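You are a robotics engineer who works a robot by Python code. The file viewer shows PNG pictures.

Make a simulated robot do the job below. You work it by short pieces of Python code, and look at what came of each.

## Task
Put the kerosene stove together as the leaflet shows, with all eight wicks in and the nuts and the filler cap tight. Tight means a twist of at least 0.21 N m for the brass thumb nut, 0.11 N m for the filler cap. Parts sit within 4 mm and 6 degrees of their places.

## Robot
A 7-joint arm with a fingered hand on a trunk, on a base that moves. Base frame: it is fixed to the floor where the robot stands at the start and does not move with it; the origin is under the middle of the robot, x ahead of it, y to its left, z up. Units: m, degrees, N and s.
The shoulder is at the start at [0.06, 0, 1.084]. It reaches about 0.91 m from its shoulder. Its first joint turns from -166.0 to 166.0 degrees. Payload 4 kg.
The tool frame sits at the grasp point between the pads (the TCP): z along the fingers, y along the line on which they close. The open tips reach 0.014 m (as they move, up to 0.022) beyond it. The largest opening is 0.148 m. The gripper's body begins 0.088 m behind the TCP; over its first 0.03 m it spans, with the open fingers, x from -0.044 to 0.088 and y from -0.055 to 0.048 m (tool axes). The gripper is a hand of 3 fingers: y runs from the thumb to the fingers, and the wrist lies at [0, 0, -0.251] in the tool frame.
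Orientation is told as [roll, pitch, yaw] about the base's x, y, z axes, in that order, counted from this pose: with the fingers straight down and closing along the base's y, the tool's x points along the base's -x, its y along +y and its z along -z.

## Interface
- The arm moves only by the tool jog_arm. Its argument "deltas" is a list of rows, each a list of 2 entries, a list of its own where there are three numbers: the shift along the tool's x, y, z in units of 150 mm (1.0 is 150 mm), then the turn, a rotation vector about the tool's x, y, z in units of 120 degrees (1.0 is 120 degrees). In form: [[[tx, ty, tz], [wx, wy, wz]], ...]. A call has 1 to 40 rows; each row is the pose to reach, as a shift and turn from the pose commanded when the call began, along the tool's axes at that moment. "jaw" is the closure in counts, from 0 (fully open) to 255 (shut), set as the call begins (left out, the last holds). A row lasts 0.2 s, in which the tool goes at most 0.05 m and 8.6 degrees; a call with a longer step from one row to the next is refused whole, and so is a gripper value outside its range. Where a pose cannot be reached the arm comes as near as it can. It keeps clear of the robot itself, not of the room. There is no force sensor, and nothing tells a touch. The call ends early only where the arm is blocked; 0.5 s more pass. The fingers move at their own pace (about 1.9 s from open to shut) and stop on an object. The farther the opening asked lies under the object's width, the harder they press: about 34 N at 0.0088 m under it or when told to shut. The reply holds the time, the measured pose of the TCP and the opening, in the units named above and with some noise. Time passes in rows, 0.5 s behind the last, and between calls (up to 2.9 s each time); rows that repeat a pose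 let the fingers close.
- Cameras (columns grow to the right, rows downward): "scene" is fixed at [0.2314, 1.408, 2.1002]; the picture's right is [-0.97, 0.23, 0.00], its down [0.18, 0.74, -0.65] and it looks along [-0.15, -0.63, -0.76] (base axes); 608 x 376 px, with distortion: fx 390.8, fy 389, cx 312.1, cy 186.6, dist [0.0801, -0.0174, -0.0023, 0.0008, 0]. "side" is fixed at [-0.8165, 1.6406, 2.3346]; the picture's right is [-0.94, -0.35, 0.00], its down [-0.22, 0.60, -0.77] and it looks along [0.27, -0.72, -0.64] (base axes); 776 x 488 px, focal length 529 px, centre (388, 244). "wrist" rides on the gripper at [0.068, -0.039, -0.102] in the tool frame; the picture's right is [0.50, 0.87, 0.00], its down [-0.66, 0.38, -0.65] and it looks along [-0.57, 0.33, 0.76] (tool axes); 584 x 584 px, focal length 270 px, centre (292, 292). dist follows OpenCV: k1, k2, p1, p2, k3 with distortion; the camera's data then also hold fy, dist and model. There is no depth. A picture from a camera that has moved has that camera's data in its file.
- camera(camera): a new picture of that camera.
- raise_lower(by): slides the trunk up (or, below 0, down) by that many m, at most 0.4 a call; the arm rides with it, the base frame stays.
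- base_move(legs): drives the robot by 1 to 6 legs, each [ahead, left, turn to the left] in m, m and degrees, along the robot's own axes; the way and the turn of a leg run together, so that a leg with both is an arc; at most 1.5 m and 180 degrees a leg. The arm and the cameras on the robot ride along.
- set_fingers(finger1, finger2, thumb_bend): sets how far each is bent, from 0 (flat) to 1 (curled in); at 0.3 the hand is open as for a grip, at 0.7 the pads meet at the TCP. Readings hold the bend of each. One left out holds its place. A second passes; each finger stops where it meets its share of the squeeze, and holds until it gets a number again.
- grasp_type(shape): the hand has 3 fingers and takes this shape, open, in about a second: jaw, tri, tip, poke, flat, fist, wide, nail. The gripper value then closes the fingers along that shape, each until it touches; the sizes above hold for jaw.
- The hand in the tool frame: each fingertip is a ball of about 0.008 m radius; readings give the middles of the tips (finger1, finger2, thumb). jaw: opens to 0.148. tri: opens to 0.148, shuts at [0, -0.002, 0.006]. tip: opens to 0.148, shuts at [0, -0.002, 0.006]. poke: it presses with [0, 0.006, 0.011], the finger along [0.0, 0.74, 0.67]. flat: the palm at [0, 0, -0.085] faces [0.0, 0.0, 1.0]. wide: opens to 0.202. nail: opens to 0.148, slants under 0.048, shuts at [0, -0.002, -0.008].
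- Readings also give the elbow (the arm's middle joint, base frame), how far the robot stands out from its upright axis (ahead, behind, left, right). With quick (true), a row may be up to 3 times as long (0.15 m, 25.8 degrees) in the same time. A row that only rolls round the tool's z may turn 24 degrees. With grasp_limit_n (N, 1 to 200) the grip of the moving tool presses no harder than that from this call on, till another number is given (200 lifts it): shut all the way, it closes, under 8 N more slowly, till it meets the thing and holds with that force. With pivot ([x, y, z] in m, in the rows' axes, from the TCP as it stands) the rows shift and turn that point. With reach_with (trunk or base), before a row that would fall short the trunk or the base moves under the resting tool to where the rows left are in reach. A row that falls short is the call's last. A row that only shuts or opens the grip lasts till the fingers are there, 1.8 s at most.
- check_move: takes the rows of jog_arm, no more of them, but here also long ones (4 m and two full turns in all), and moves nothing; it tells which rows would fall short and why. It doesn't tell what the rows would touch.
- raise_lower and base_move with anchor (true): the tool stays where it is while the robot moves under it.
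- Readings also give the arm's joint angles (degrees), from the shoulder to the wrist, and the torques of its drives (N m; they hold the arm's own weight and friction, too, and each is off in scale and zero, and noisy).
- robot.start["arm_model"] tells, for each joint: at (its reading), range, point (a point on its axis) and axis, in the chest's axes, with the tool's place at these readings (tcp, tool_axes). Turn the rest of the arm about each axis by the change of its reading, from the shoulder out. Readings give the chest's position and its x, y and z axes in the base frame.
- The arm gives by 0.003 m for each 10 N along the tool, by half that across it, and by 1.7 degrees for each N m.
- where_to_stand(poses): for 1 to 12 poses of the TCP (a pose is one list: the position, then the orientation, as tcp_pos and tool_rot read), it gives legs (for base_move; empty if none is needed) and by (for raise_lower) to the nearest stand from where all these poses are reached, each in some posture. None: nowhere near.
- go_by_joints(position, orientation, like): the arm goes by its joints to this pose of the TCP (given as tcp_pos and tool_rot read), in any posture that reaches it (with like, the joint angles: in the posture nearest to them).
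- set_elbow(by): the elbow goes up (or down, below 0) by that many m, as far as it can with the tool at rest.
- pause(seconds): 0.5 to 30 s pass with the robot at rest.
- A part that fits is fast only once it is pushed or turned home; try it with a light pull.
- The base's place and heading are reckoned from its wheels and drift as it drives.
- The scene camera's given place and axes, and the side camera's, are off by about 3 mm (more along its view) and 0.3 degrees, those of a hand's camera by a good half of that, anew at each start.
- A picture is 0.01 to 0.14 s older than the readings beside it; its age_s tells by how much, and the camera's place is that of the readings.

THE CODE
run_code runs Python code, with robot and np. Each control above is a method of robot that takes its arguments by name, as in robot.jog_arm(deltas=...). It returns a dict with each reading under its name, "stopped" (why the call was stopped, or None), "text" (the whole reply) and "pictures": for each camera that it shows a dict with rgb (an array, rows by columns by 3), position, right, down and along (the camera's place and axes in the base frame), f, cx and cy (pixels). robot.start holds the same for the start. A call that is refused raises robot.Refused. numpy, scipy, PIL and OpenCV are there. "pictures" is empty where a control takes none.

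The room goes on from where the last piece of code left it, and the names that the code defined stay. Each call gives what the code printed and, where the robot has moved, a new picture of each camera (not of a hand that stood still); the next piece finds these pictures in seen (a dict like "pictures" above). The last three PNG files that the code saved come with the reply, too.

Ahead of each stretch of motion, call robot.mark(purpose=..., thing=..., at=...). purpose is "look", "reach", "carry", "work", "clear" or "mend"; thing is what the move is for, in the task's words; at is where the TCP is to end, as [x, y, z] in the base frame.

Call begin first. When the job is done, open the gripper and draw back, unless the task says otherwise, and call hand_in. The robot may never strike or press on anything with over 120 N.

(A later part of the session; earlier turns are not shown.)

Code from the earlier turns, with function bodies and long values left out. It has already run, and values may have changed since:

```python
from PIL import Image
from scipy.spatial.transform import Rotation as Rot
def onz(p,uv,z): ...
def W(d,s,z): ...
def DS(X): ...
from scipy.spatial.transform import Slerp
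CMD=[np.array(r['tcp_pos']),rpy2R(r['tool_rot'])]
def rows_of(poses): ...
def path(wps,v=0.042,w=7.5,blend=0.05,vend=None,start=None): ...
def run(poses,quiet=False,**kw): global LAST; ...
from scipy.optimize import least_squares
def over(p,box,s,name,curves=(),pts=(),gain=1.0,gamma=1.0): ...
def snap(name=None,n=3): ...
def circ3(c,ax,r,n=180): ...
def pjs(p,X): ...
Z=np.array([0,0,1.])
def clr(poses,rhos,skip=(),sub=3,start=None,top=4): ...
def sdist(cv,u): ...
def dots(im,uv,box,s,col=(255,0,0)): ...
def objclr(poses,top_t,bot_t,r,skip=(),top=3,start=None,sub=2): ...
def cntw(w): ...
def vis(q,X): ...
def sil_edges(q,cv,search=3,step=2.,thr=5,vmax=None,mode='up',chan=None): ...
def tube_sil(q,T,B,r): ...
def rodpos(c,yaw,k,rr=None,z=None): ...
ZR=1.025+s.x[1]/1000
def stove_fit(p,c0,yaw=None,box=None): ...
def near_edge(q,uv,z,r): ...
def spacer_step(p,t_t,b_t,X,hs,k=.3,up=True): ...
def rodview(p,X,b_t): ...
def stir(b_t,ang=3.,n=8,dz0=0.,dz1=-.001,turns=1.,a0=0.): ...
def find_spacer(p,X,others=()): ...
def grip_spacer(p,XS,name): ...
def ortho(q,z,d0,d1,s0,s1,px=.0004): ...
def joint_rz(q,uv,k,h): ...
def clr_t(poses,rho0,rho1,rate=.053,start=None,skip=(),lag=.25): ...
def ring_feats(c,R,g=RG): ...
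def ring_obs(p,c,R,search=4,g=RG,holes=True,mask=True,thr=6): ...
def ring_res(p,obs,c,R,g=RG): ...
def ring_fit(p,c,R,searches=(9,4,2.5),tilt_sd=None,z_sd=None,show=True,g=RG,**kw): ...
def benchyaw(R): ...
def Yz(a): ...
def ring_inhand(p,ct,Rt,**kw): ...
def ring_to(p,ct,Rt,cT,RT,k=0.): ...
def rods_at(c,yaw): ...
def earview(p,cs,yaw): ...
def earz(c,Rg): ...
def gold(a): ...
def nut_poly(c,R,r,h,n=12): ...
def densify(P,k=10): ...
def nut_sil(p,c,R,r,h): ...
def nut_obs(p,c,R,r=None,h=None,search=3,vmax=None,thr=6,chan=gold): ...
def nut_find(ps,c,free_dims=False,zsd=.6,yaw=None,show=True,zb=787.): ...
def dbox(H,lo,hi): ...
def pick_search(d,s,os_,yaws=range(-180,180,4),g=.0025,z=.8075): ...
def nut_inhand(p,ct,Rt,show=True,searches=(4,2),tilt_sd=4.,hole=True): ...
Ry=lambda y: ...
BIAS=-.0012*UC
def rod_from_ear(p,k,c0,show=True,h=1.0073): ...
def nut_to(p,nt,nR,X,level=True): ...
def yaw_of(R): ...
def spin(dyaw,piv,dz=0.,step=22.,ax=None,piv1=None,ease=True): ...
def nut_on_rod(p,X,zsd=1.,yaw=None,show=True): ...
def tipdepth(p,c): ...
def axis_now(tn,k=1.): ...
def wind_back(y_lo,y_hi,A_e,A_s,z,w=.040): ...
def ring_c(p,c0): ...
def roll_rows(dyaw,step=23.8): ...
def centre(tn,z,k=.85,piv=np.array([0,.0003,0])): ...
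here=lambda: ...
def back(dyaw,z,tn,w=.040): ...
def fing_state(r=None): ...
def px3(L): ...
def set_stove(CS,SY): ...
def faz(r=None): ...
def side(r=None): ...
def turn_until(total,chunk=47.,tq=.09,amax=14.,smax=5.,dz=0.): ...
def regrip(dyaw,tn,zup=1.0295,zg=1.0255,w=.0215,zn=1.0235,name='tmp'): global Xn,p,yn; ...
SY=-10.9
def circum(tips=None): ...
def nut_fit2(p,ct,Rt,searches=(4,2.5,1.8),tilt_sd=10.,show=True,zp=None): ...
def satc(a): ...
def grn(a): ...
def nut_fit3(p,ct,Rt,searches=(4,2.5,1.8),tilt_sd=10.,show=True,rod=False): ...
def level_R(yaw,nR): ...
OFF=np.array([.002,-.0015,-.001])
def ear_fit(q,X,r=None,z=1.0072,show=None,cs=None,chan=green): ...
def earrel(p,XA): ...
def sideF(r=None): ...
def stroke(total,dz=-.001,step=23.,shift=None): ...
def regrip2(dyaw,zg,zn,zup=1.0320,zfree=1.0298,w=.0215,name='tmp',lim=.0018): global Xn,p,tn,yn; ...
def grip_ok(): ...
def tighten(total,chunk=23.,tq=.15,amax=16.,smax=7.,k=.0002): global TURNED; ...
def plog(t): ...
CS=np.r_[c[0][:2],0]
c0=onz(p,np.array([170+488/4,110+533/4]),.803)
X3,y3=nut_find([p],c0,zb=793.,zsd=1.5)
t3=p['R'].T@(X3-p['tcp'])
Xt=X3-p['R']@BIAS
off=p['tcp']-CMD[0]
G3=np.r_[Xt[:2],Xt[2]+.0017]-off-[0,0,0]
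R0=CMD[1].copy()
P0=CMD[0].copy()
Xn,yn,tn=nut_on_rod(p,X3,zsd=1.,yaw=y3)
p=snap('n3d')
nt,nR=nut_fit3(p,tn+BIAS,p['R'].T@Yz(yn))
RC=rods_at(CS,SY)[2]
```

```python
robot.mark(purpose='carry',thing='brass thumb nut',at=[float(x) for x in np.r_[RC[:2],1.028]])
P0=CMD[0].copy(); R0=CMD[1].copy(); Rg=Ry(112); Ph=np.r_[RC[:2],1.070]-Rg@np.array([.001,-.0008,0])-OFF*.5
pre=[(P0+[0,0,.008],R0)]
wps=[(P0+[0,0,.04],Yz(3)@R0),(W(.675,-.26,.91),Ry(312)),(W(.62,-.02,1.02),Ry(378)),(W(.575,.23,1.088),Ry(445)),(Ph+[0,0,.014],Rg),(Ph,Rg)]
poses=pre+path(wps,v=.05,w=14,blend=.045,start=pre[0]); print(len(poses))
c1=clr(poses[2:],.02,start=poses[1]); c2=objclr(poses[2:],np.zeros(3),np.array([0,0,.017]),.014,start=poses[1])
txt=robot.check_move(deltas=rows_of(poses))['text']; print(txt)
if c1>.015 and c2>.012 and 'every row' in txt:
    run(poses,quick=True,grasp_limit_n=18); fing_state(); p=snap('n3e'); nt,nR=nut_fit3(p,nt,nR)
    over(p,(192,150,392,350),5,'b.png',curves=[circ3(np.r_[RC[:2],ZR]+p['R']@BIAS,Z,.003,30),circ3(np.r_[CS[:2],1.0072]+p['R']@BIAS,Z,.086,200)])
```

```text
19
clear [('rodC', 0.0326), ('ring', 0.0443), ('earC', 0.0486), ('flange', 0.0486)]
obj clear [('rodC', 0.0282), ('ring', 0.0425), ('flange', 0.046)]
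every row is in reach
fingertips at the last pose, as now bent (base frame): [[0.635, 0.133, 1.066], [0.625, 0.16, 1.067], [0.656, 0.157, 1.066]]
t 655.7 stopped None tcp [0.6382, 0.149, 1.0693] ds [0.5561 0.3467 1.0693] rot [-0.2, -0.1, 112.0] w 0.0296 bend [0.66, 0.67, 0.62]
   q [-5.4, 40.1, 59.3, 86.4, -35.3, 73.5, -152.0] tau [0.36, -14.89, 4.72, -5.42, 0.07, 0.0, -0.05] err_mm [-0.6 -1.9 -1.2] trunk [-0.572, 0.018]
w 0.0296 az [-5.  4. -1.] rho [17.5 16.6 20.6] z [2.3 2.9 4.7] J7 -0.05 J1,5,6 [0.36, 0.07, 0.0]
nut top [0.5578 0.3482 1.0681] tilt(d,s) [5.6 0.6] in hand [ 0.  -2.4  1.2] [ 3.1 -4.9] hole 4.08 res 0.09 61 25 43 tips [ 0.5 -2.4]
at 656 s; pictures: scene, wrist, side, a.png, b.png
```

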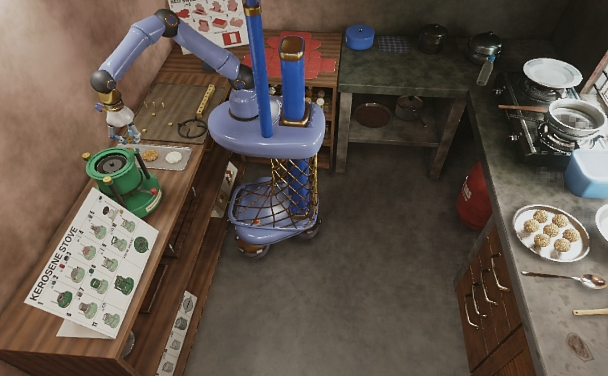

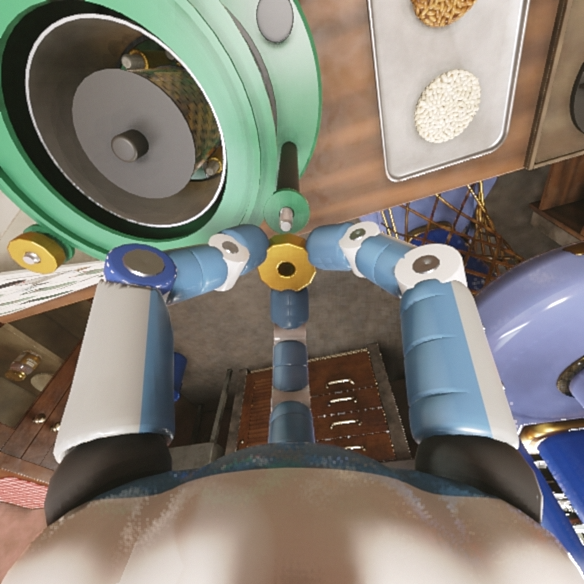

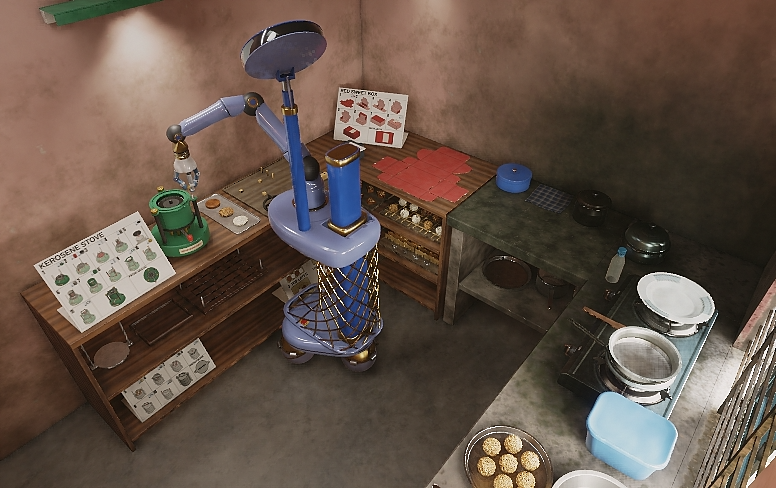

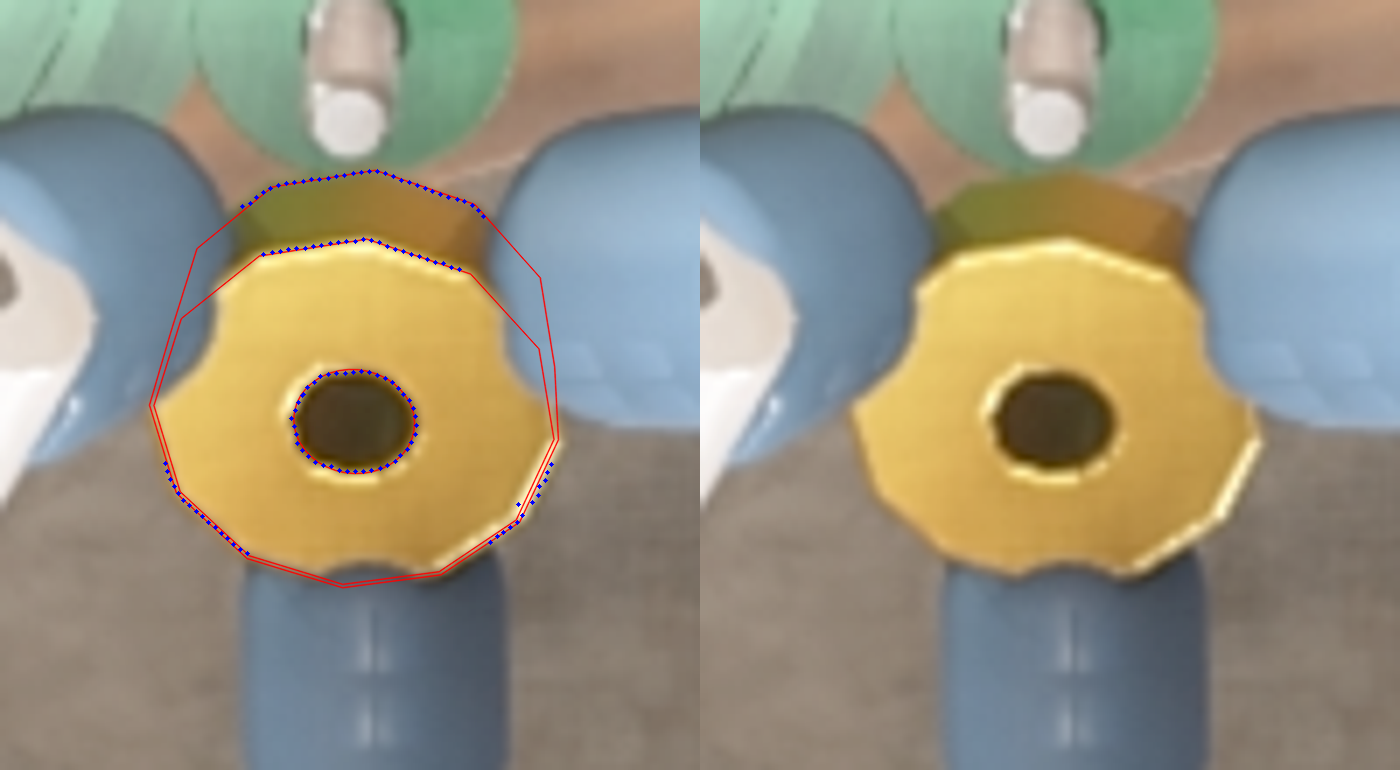

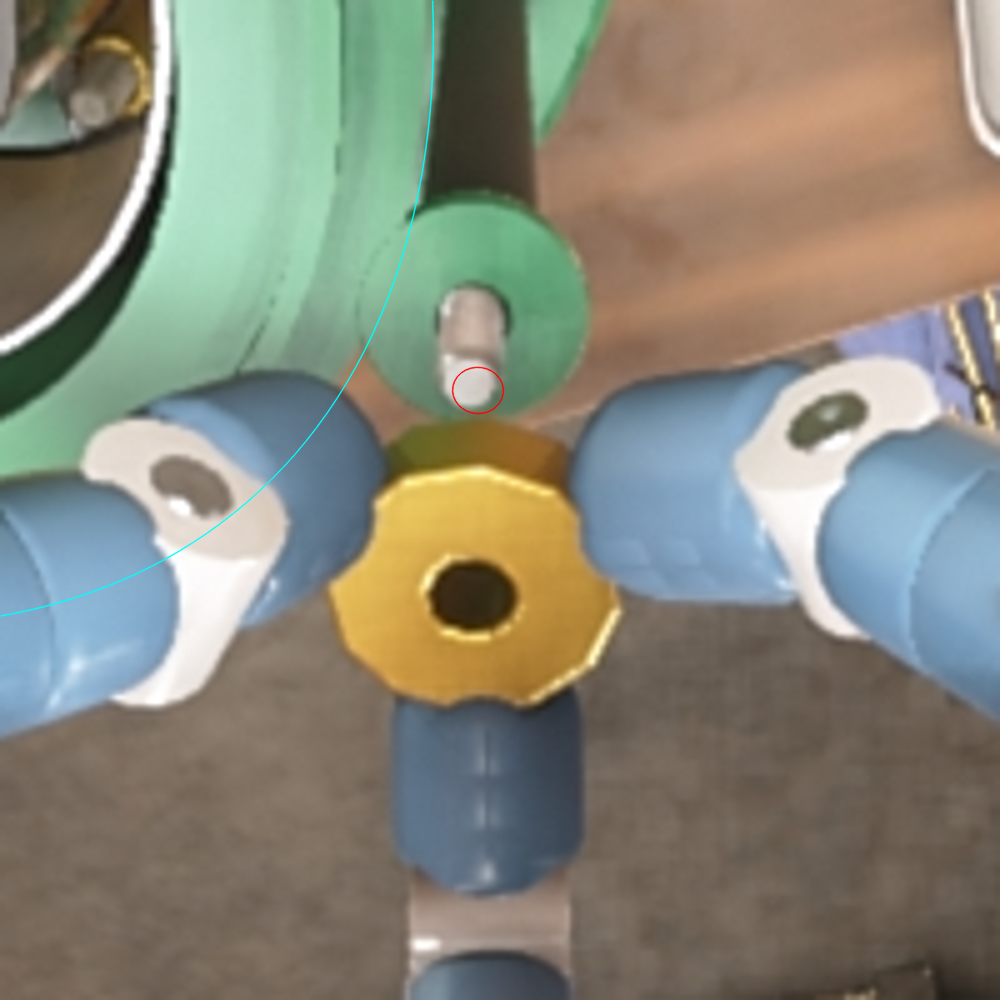

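```python
bz=(p['R']@BIAS)[2]; q=dict(p); q['hm']=np.zeros((584,584),bool)
x=onz(p,np.array([286.4,227.]),ZR+bz)[:2]
for se in (2.,1.5):
    o=sil_edges(q,pjs(q,circ3(np.r_[x,ZR+bz],Z,.003,40)),search=se,step=.8,thr=8,mode='down')
    s=least_squares(lambda y:sdist(pjs(q,circ3(np.r_[y[:2]/1000,ZR+bz],Z,y[2]/1000,40)),o),np.r_[x*1000,3.],loss='cauchy',f_scale=.3); x=s.x[:2]/1000
XC=np.r_[x,0]; print('tip',DS(XC),s.x[2],len(o))
xe,oe=ear_fit(q,XC,z=1.0072+bz); print(DS(ring_c(p,CS)[0]))
bx=(256,180,316,245); im=over(q,bx,14,None,curves=[circ3(np.r_[x,ZR+bz],Z,s.x[2]/1000,40),circ3(np.r_[x,1.0072+bz],Z,.0036,40),circ3(np.r_[xe[:2],1.0072+bz],Z,xe[2],60)]); dots(im,o,bx,14,(0,0,255)); Image.fromarray(im).save('a.png')
print(nut_inhand(p,nt,nR,usd=.3,show=False))
```

```text
tip [0.5586 0.3491 0.    ] 3.0405897088071043 35
ear [0.5577 0.3487 1.0072] r 0.01474 90 0.27
[0.6236 0.4227 1.0072]
nut top [0.5572 0.3484 1.0672] tilt(d,s) [5.7 0.3] in hand [-0.5 -2.2  2.1] [ 3.4 -4.8] yaw in hand 93.9 res 0.22 76 32 30
(array([-0.0005, -0.0022,  0.0021]), array([[-0.0685,  0.9959,  0.0596],
       [ 0.9938,  0.0734, -0.083 ],
       [-0.0871,  0.0535, -0.9948]]))
at 656 s; pictures: a.png
```

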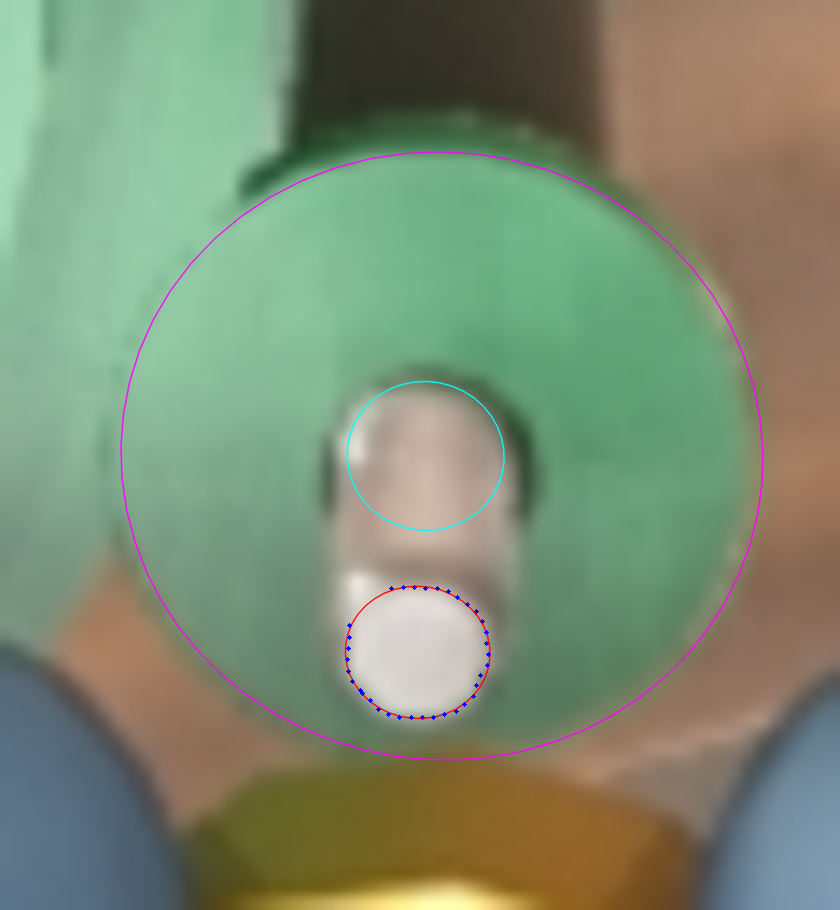

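```python
nt=np.array([-.0002,-.0023,.0016])
T=nut_to(p,nt,nR,np.r_[XC[:2],ZR+bz+.016+.003],level=.8); P0,R0=CMD[0].copy(),CMD[1].copy()
run([(np.r_[T[0][:2],P0[2]-.008],T[1]),(np.r_[T[0][:2],T[0][2]+.004],T[1]),T]); fing_state()
p=snap('n3f'); nt,nR=nut_fit3(p,nt,nR)
XC2=earrel(p,XC); print('tip-ear',DS(XC-np.r_[xe[:2],0]))
```

```text
t 656.6 stopped None tcp [0.6403, 0.1504, 1.0482] ds [0.5577 0.3487 1.0482] rot [-3.6, 2.4, 112.0] w 0.0298 bend [0.66, 0.66, 0.62]
   q [-6.0, 39.0, 57.6, 91.8, -39.0, 67.0, -148.4] tau [0.48, -14.85, 4.41, -5.07, -0.09, -0.17, -0.01] err_mm [ 0.3 -0.9  0.3] trunk [-0.572, 0.018]
w 0.0298 az [-5.  4. -1.] rho [17.5 16.6 20.6] z [2.3 4.  4.7] J7 -0.01 J1,5,6 [0.48, -0.09, -0.17]
nut top [0.5583 0.35   1.0457] tilt(d,s) [1.5 0.1] in hand [-0.6 -2.3  2. ] [ 3.3 -4.7] hole 4.07 res 0.11 57 25 42 tips [ 0.5 -2.4]
ear [0.5581 0.3497 1.0071] r 0.0147 36 0.11
hub end [0.5579 0.3499 1.0298] rel mm [ 0.2299 -0.2278 -3.4677]
tip-ear [0.001  0.0005 0.    ]
at 657 s; pictures: scene, wrist, side, a.png, b.png
```

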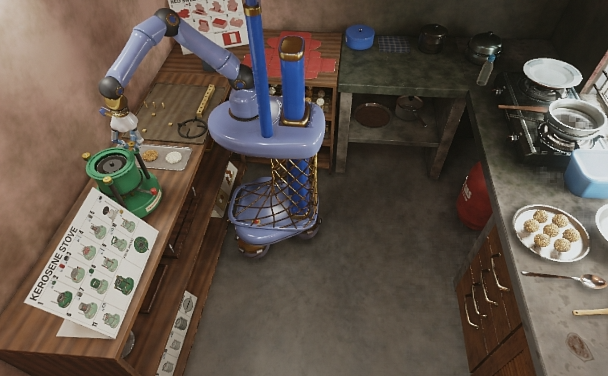

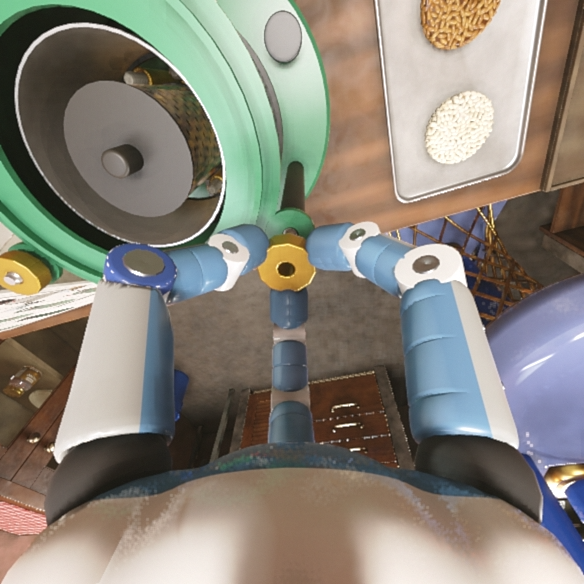

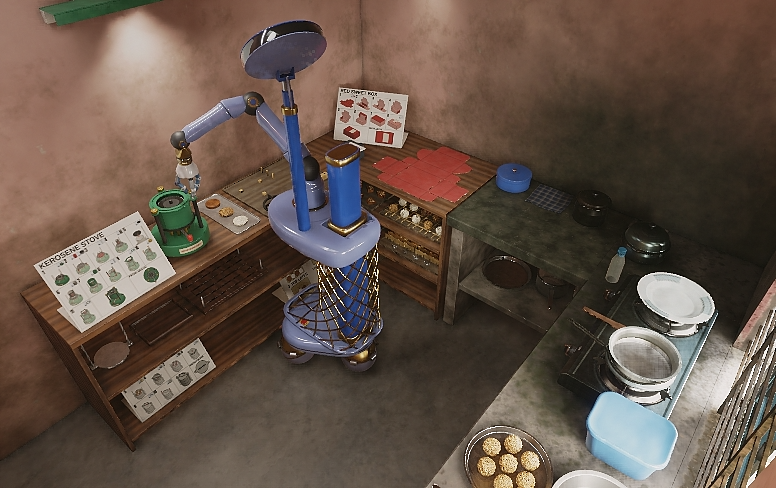

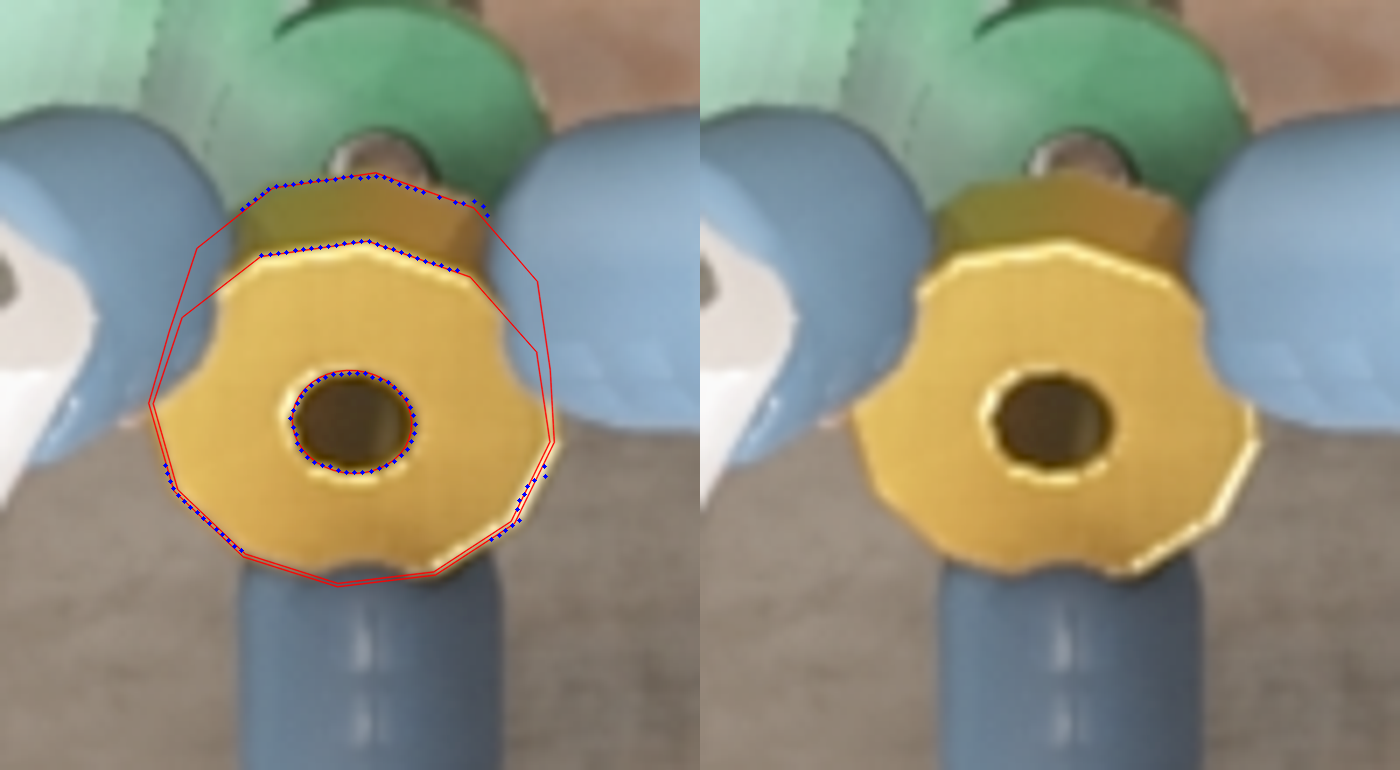

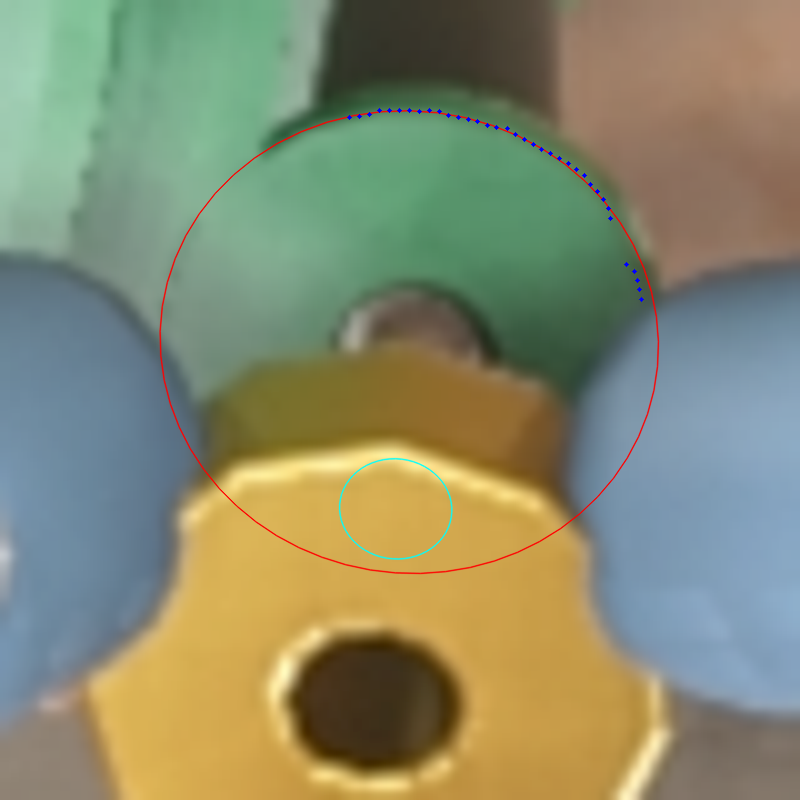

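```python
P0=CMD[0].copy(); dl=W(0,-.0002,0); R0=CMD[1].copy()
r=run([(P0+dl+[0,0,-z],R0) for z in (.002,.004,.0062,.0085)]); fing_state(); print(DS(sideF()))
p=snap('n3g'); nt,nR=nut_fit3(p,nt,nR); XC2=earrel(p,XC)
```

```text
t 657.9 stopped None tcp [0.639, 0.1498, 1.0385] ds [0.5566 0.3477 1.0385] rot [-3.6, 2.4, 112.0] w 0.0298 bend [0.66, 0.66, 0.62]
   q [-6.1, 39.5, 57.2, 92.5, -39.5, 66.0, -148.0] tau [0.66, -14.37, 3.81, -5.63, -0.44, -0.15, -0.04] err_mm [-0.9 -1.4 -0.9] trunk [-0.572, 0.018]
w 0.0298 az [-9.  4. -1.] rho [16.4 16.6 20.6] z [2.5 4.  4.7] J7 -0.04 J1,5,6 [0.66, -0.44, -0.15]
[-1.6938  0.19    0.    ]
nut top [0.559  0.3493 1.0392] tilt(d,s) [1.  0.9] in hand [ 0.4 -2.6  0.4] [ 2.4 -4.9] hole 4.03 res 0.09 58 22 43 tips [-0.2 -2.8]
ear [0.5576 0.3484 1.0071] r 0.0147 27 0.28
hub end [0.5587 0.349  1.0232] rel mm [-1.0628 -0.6394  3.0784]
at 658 s; pictures: scene, wrist, side, a.png, b.png
```

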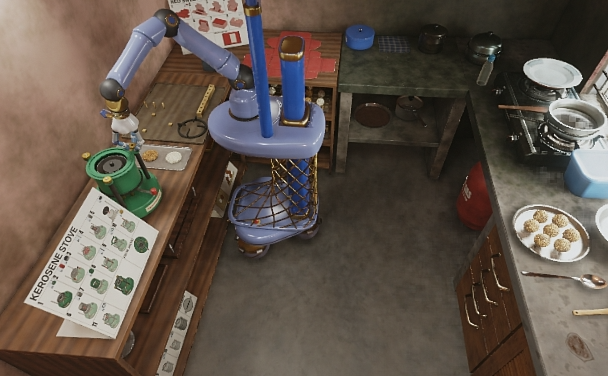

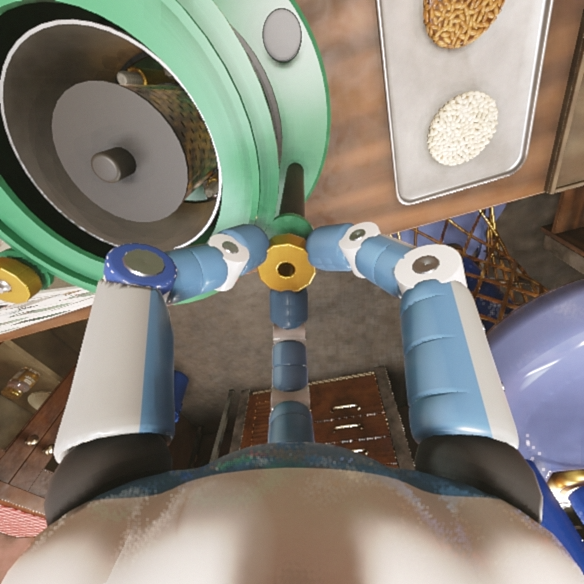

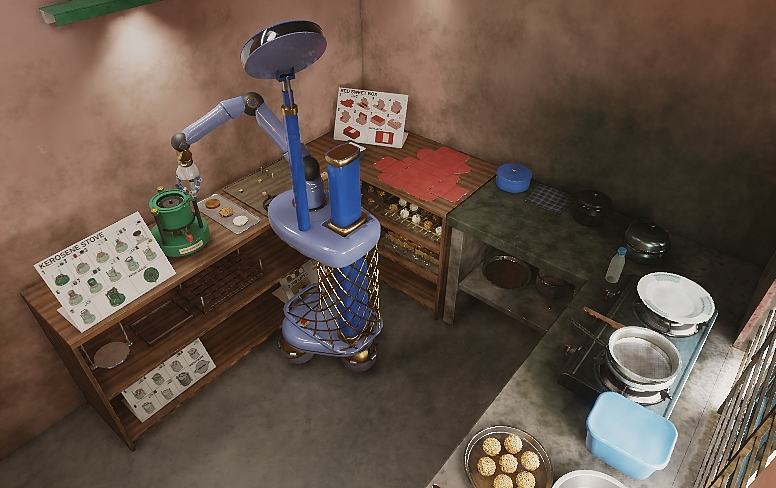

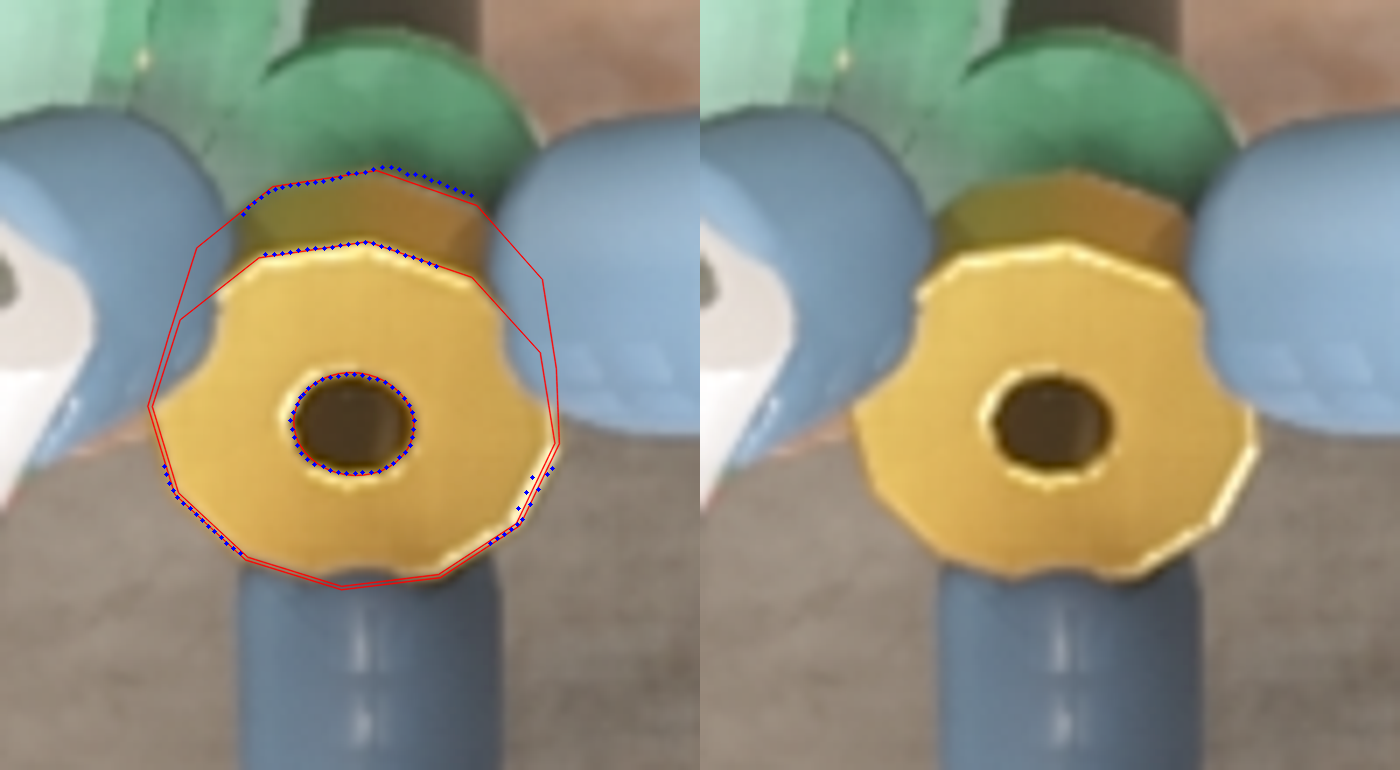

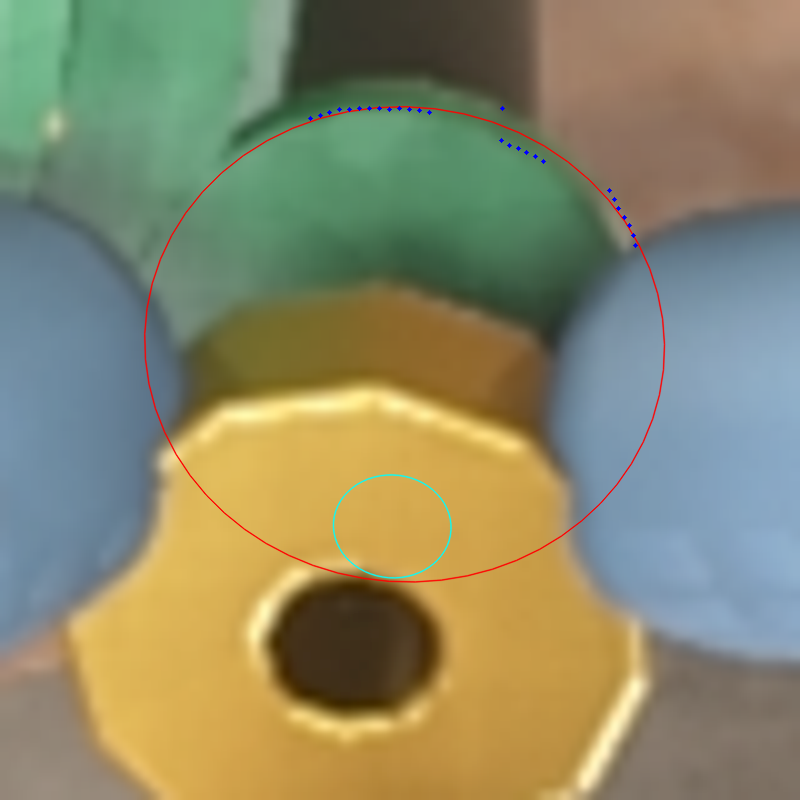

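```python
P0=CMD[0].copy(); dl=sideF()*.00025; R0=CMD[1].copy()
r=run([(P0+dl+[0,0,-z],R0) for z in (.002,.0042,.0065)]); fing_state(); print(DS(sideF()))
p=snap('n3h'); nt,nR=nut_fit3(p,nt,nR)
```

```text
t 658.8 stopped None tcp [0.6393, 0.1506, 1.0334] ds [0.5567 0.3486 1.0334] rot [-3.6, 2.4, 112.0] w 0.029 bend [0.66, 0.66, 0.62]
   q [-6.3, 39.9, 56.8, 93.0, -40.0, 65.2, -147.5] tau [0.21, -14.39, 4.32, -5.04, -0.24, -0.22, -0.02] err_mm [-0.2 -0.7  0.5] trunk [-0.572, 0.018]
w 0.029 az [-7.  4.  1.] rho [17.7 16.6 20.7] z [4.5 4.  3.4] J7 -0.02 J1,5,6 [0.21, -0.24, -0.22]
[-0.9551 -0.3283  0.    ]
nut top [0.5595 0.3494 1.0339] tilt(d,s) [-0.4 -0.2] in hand [ 1.  -2.7 -0.1] [ 2.3 -3.1] hole 4.07 res 0.09 61 24 38 tips [ 0.6 -2.4]
at 659 s; pictures: scene, wrist, side, a.png
```

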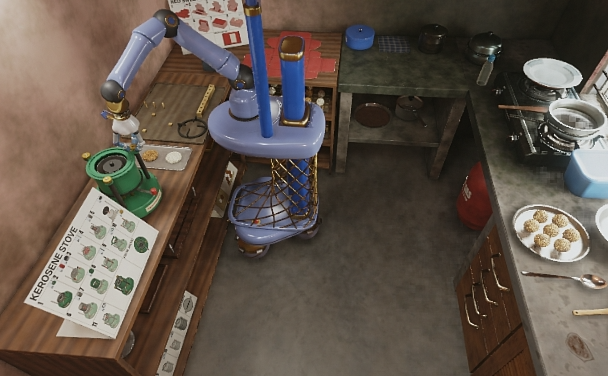

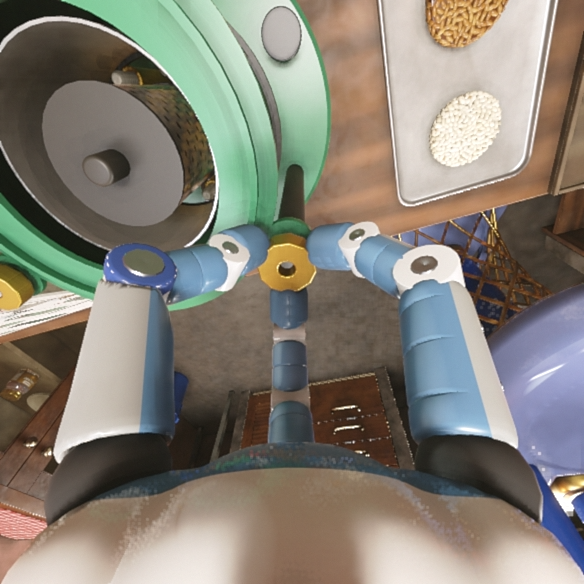

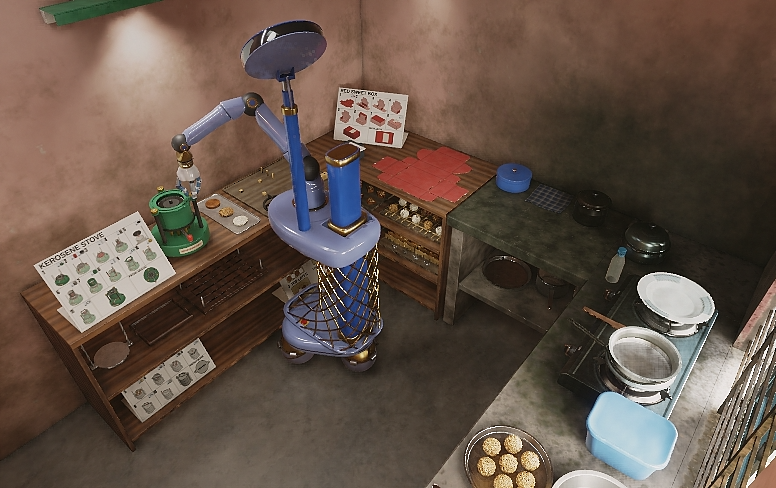

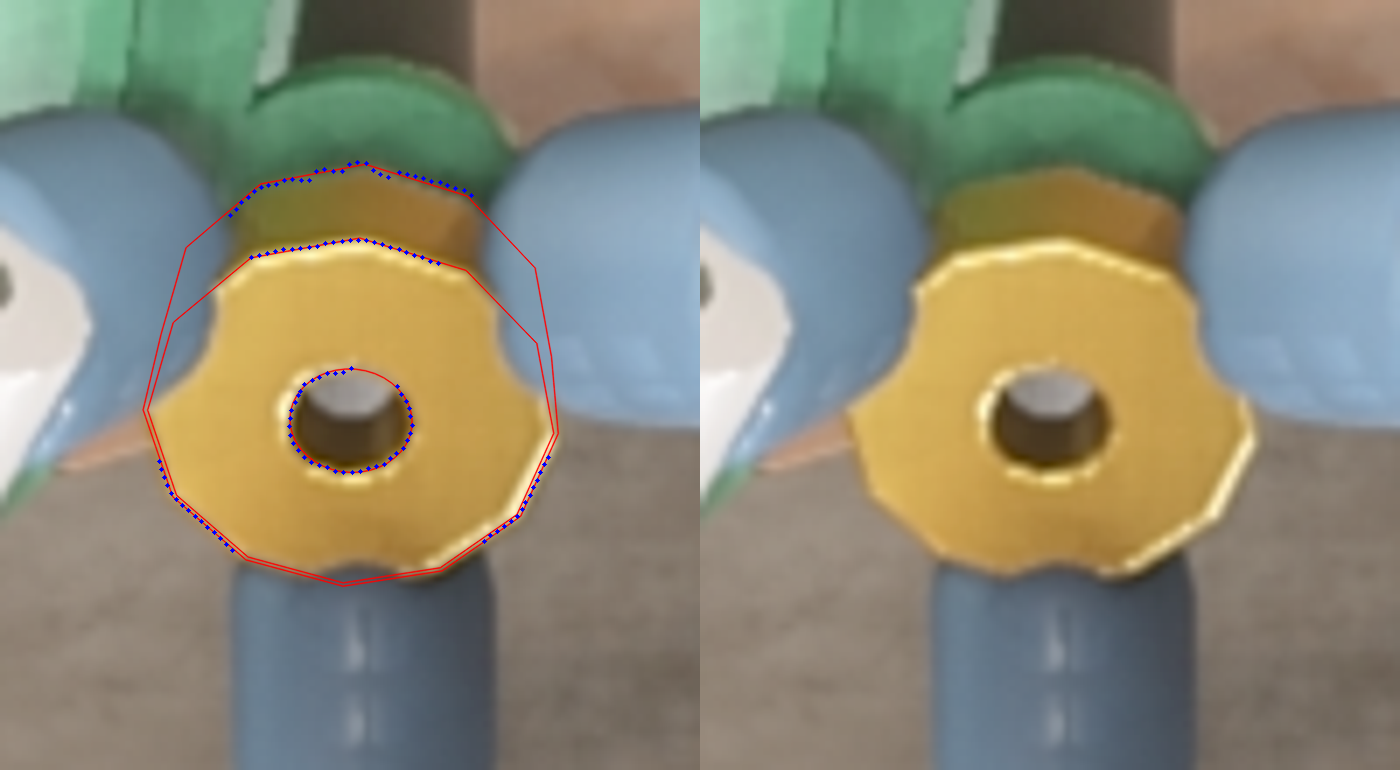

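```python
P0=CMD[0].copy(); dl=sideF()*.00025; R0=CMD[1].copy()
r=run([(P0+dl+[0,0,-z],R0) for z in (.0025,.0046)]); fing_state(); print(DS(sideF()))
p=snap('n3i'); nt,nR=nut_fit3(p,nt,nR); shutil_=Image.open('a.png'); shutil_.save('b.png')
Xn=p['tcp']+p['R']@nt; Xtrue=Xn-p['R']@BIAS; off=p['tcp']-CMD[0]; print(DS(Xtrue),off)
robot.mark(purpose='work',thing='brass thumb nut',at=[float(x) for x in np.r_[Xtrue[:2],1.024]])
T=(np.r_[(Xtrue-off)[:2],1.0302],Ry(124)); P0,R0=CMD[0].copy(),CMD[1].copy(); sl=Slerp([0,1],Rot.from_matrix([R0,T[1]]))
run([(P0+[0,0,.0005],R0),(P0+[0,0,.001],R0)]+[(P0+(T[0]-P0)*t+[0,0,.001*(t<1)],sl(t).as_matrix()) for t in (.5,1)],jaw=cntw(.040),grasp_limit_n=200); fing_state()
p=snap('n3j'); Xn,yn,tn=nut_on_rod(p,np.r_[Xn[:2],1.0275],zsd=3)
```

```text
t 659.6 stopped None tcp [0.6388, 0.1497, 1.0266] ds [0.5565 0.3476 1.0266] rot [-3.6, 2.4, 112.0] w 0.029 bend [0.66, 0.66, 0.62]
   q [-6.5, 40.2, 56.5, 93.3, -40.2, 64.7, -147.2] tau [-0.05, -14.0, 4.44, -5.67, -0.2, -0.18, -0.03] err_mm [-0.5 -1.6 -1.7] trunk [-0.572, 0.018]
w 0.029 az [-7.  4.  0.] rho [17.7 16.6 21.1] z [4.5 4.  5.3] J7 -0.03 J1,5,6 [-0.05, -0.2, -0.18]
[-0.7188 -0.2541  0.    ]
nut top [0.5587 0.3492 1.0279] tilt(d,s) [ 2.1 -0.2] in hand [ 1.  -2.7  0.1] [ 3.8 -5. ] hole 4.16 res 0.1 61 24 40 tips [ 0.6 -2.7]
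[0.5598 0.3489 1.028 ] [-0.0007 -0.0009 -0.0006]
t 661.7 stopped None tcp [0.6435, 0.1498, 1.0285] ds [0.5609 0.3492 1.0285] rot [-0.1, 0.1, 124.2] w 0.0403 bend [0.59, 0.59, 0.59]
   q [-5.5, 44.4, 59.2, 88.6, -39.9, 69.9, -161.3] tau [0.27, -15.46, 4.73, -4.75, -0.02, -0.03, 0.02] err_mm [ 0.4 -0.9 -1.7] trunk [-0.572, 0.018]
w 0.0403 az [0. 0. 0.] rho [28.1 27.9 27.7] z [6.3 6.1 6. ] J7 0.02 J1,5,6 [0.27, -0.02, -0.03]
nut [0.5582 0.3495 1.028 ] yaw 17.1 cost 0.025 in tool (true) [-0.8  0.2  1.4]
at 662 s; pictures: scene, wrist, side, b.png, a.png
```

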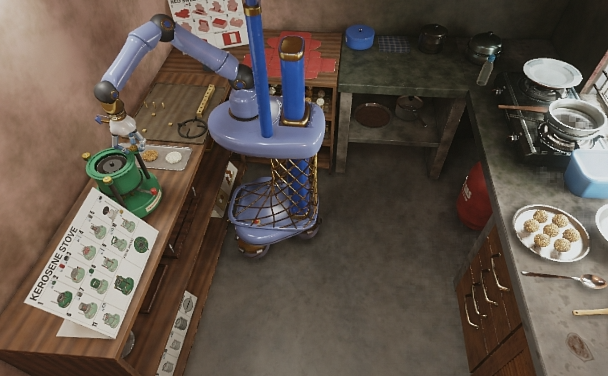

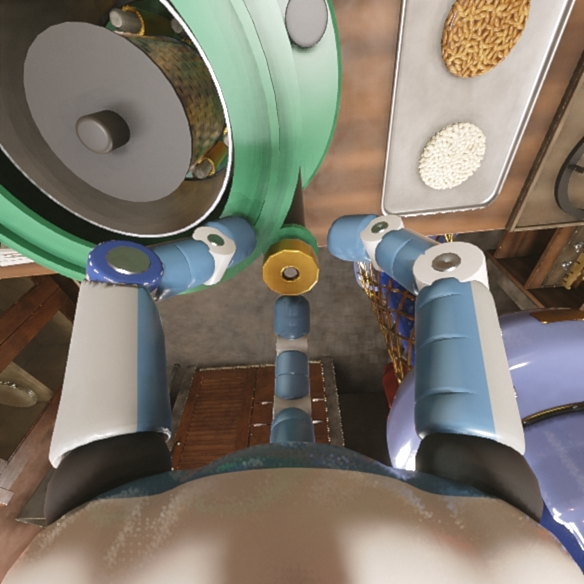

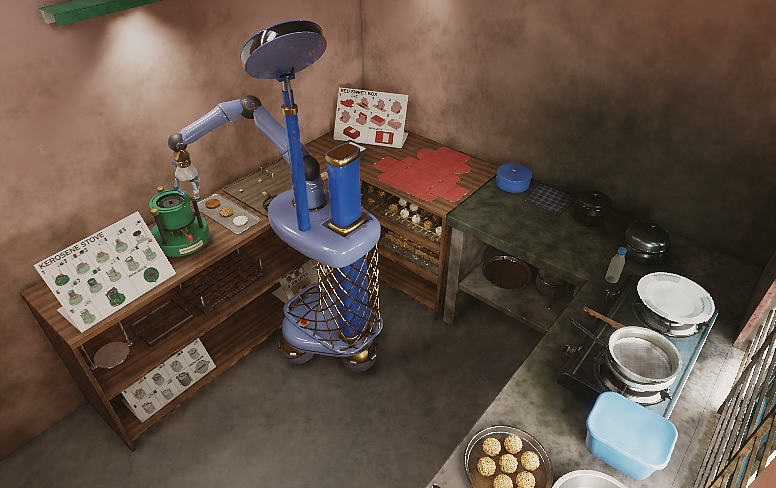

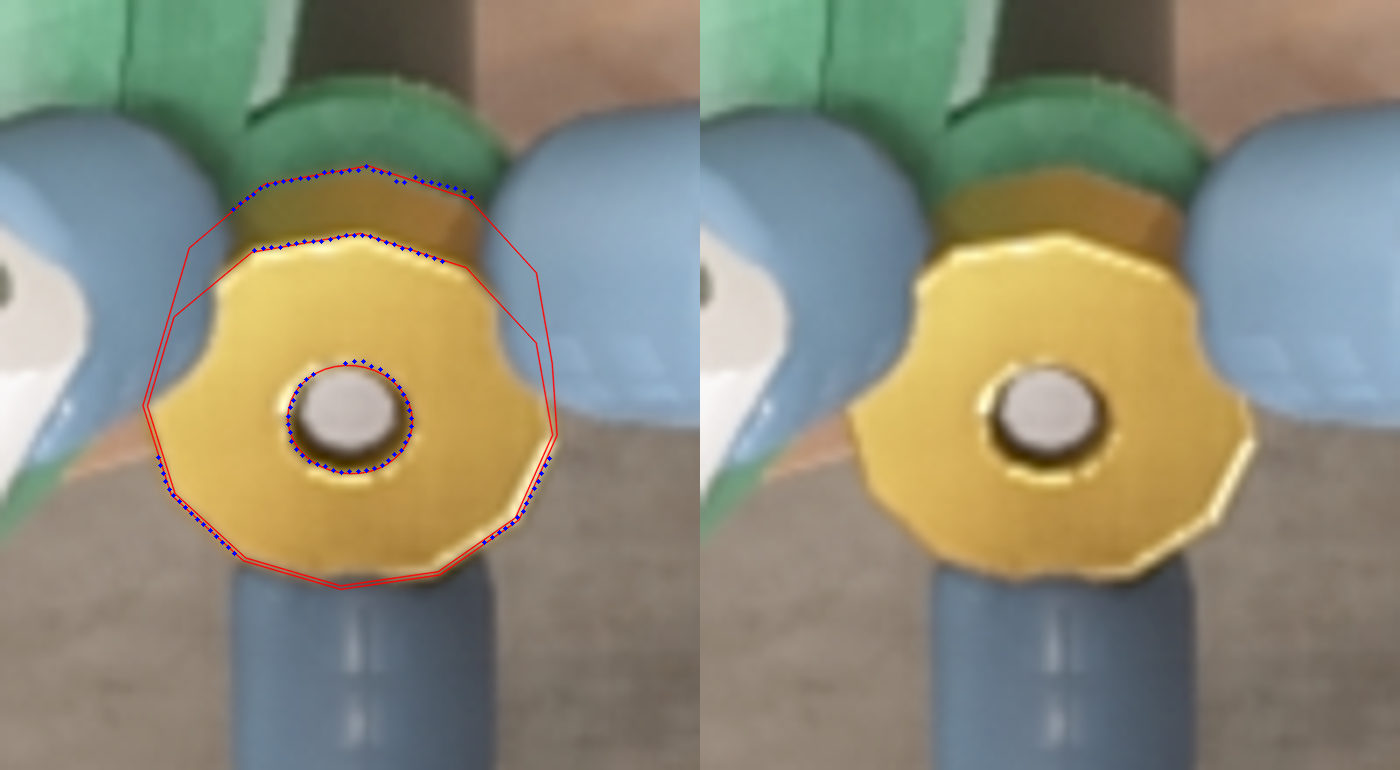

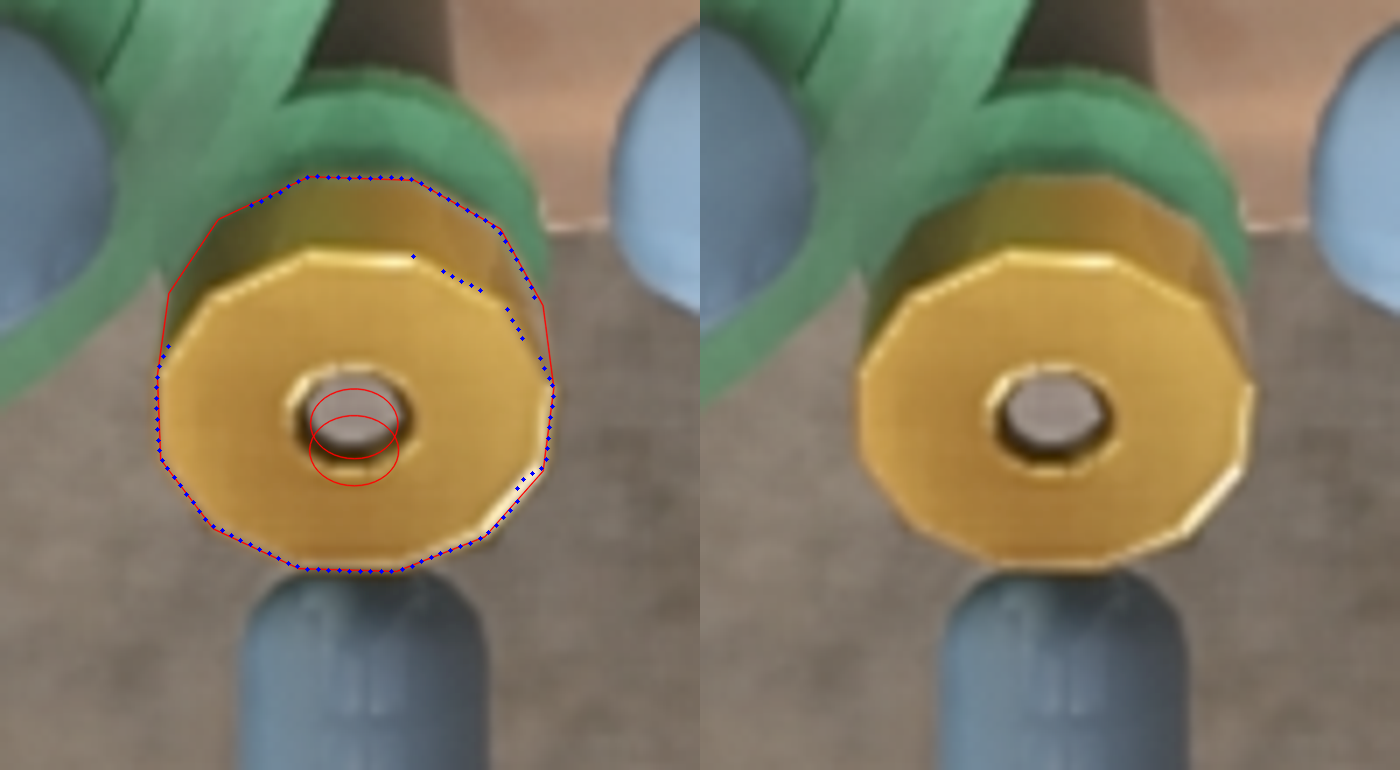

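```python
T=centre(tn,CMD[0][2]-.0004,k=.6)
run([T,T],jaw=cntw(.0215)); fing_state()
p=snap('n3k'); Xn,yn,tn=nut_on_rod(p,np.r_[Xn[:2],1.028],zsd=.15); print(grip_ok(),DS(sideF())); TURNED=0
ps=stroke(350); c=clr(ps,.019,skip=('rodC','ring','earC','spC','flange'))
if grip_ok() and c>.008:
    run(stroke(170,dz=-.0006,shift=sideF()*.00015),quick=True); fing_state(); TURNED+=170; print('F',DS(sideF()))
    p=snap('n3l'); Xn,yn,tn=nut_on_rod(p,np.r_[Xn[:2],1.0275],zsd=.15)
```

```text
t 663.2 stopped None tcp [0.6438, 0.1488, 1.0277] ds [0.5615 0.3483 1.0277] rot [-0.1, 0.1, 124.1] w 0.0252 bend [0.65, 0.64, 0.63]
   q [-5.5, 44.4, 59.1, 88.9, -40.0, 69.8, -161.2] tau [-0.26, -16.17, 5.31, -5.44, -0.09, -0.27, -0.01] err_mm [ 0.9 -2.3 -2.1] trunk [-0.572, 0.018]
w 0.0252 az [ 1. -1. -1.] rho [18.6 18.8 19. ] z [4.4 5.4 5. ] J7 -0.01 J1,5,6 [-0.26, -0.09, -0.27]
nut [0.5589 0.349  1.028 ] yaw 16.9 cost 0.039 in tool (true) [-0.4 -0.3  0.1]
True [-0.3866 -0.7064  0.    ]
clear [('shield', 0.0155), ('outer', 0.0282), ('spreader', 0.0445), ('inner', 0.0464)]
t 665.5 stopped None tcp [0.6417, 0.151, 1.028] ds [0.5588 0.3497 1.028 ] rot [0.1, 0.2, -46.3] w 0.0249 bend [0.65, 0.65, 0.63]
   q [-28.2, 32.5, 21.5, 88.7, -12.6, 61.3, -9.7] tau [2.6, -17.4, -0.19, -6.69, -0.97, 0.12, 0.03] err_mm [-1.1 -0.  -1.2] trunk [-0.572, 0.018]
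w 0.0249 az [ 1. -1.  1.] rho [18.6 18.8 17.9] z [4.4 5.4 5.6] J7 0.03 J1,5,6 [2.6, -0.97, 0.12]
F [-2.8844  3.1329  0.    ]
nut [0.5597 0.35   1.0274] yaw 28.1 cost 0.036 in tool (true) [ 0.3 -0.3  0.3]
at 666 s; pictures: scene, wrist, side, a.png
```

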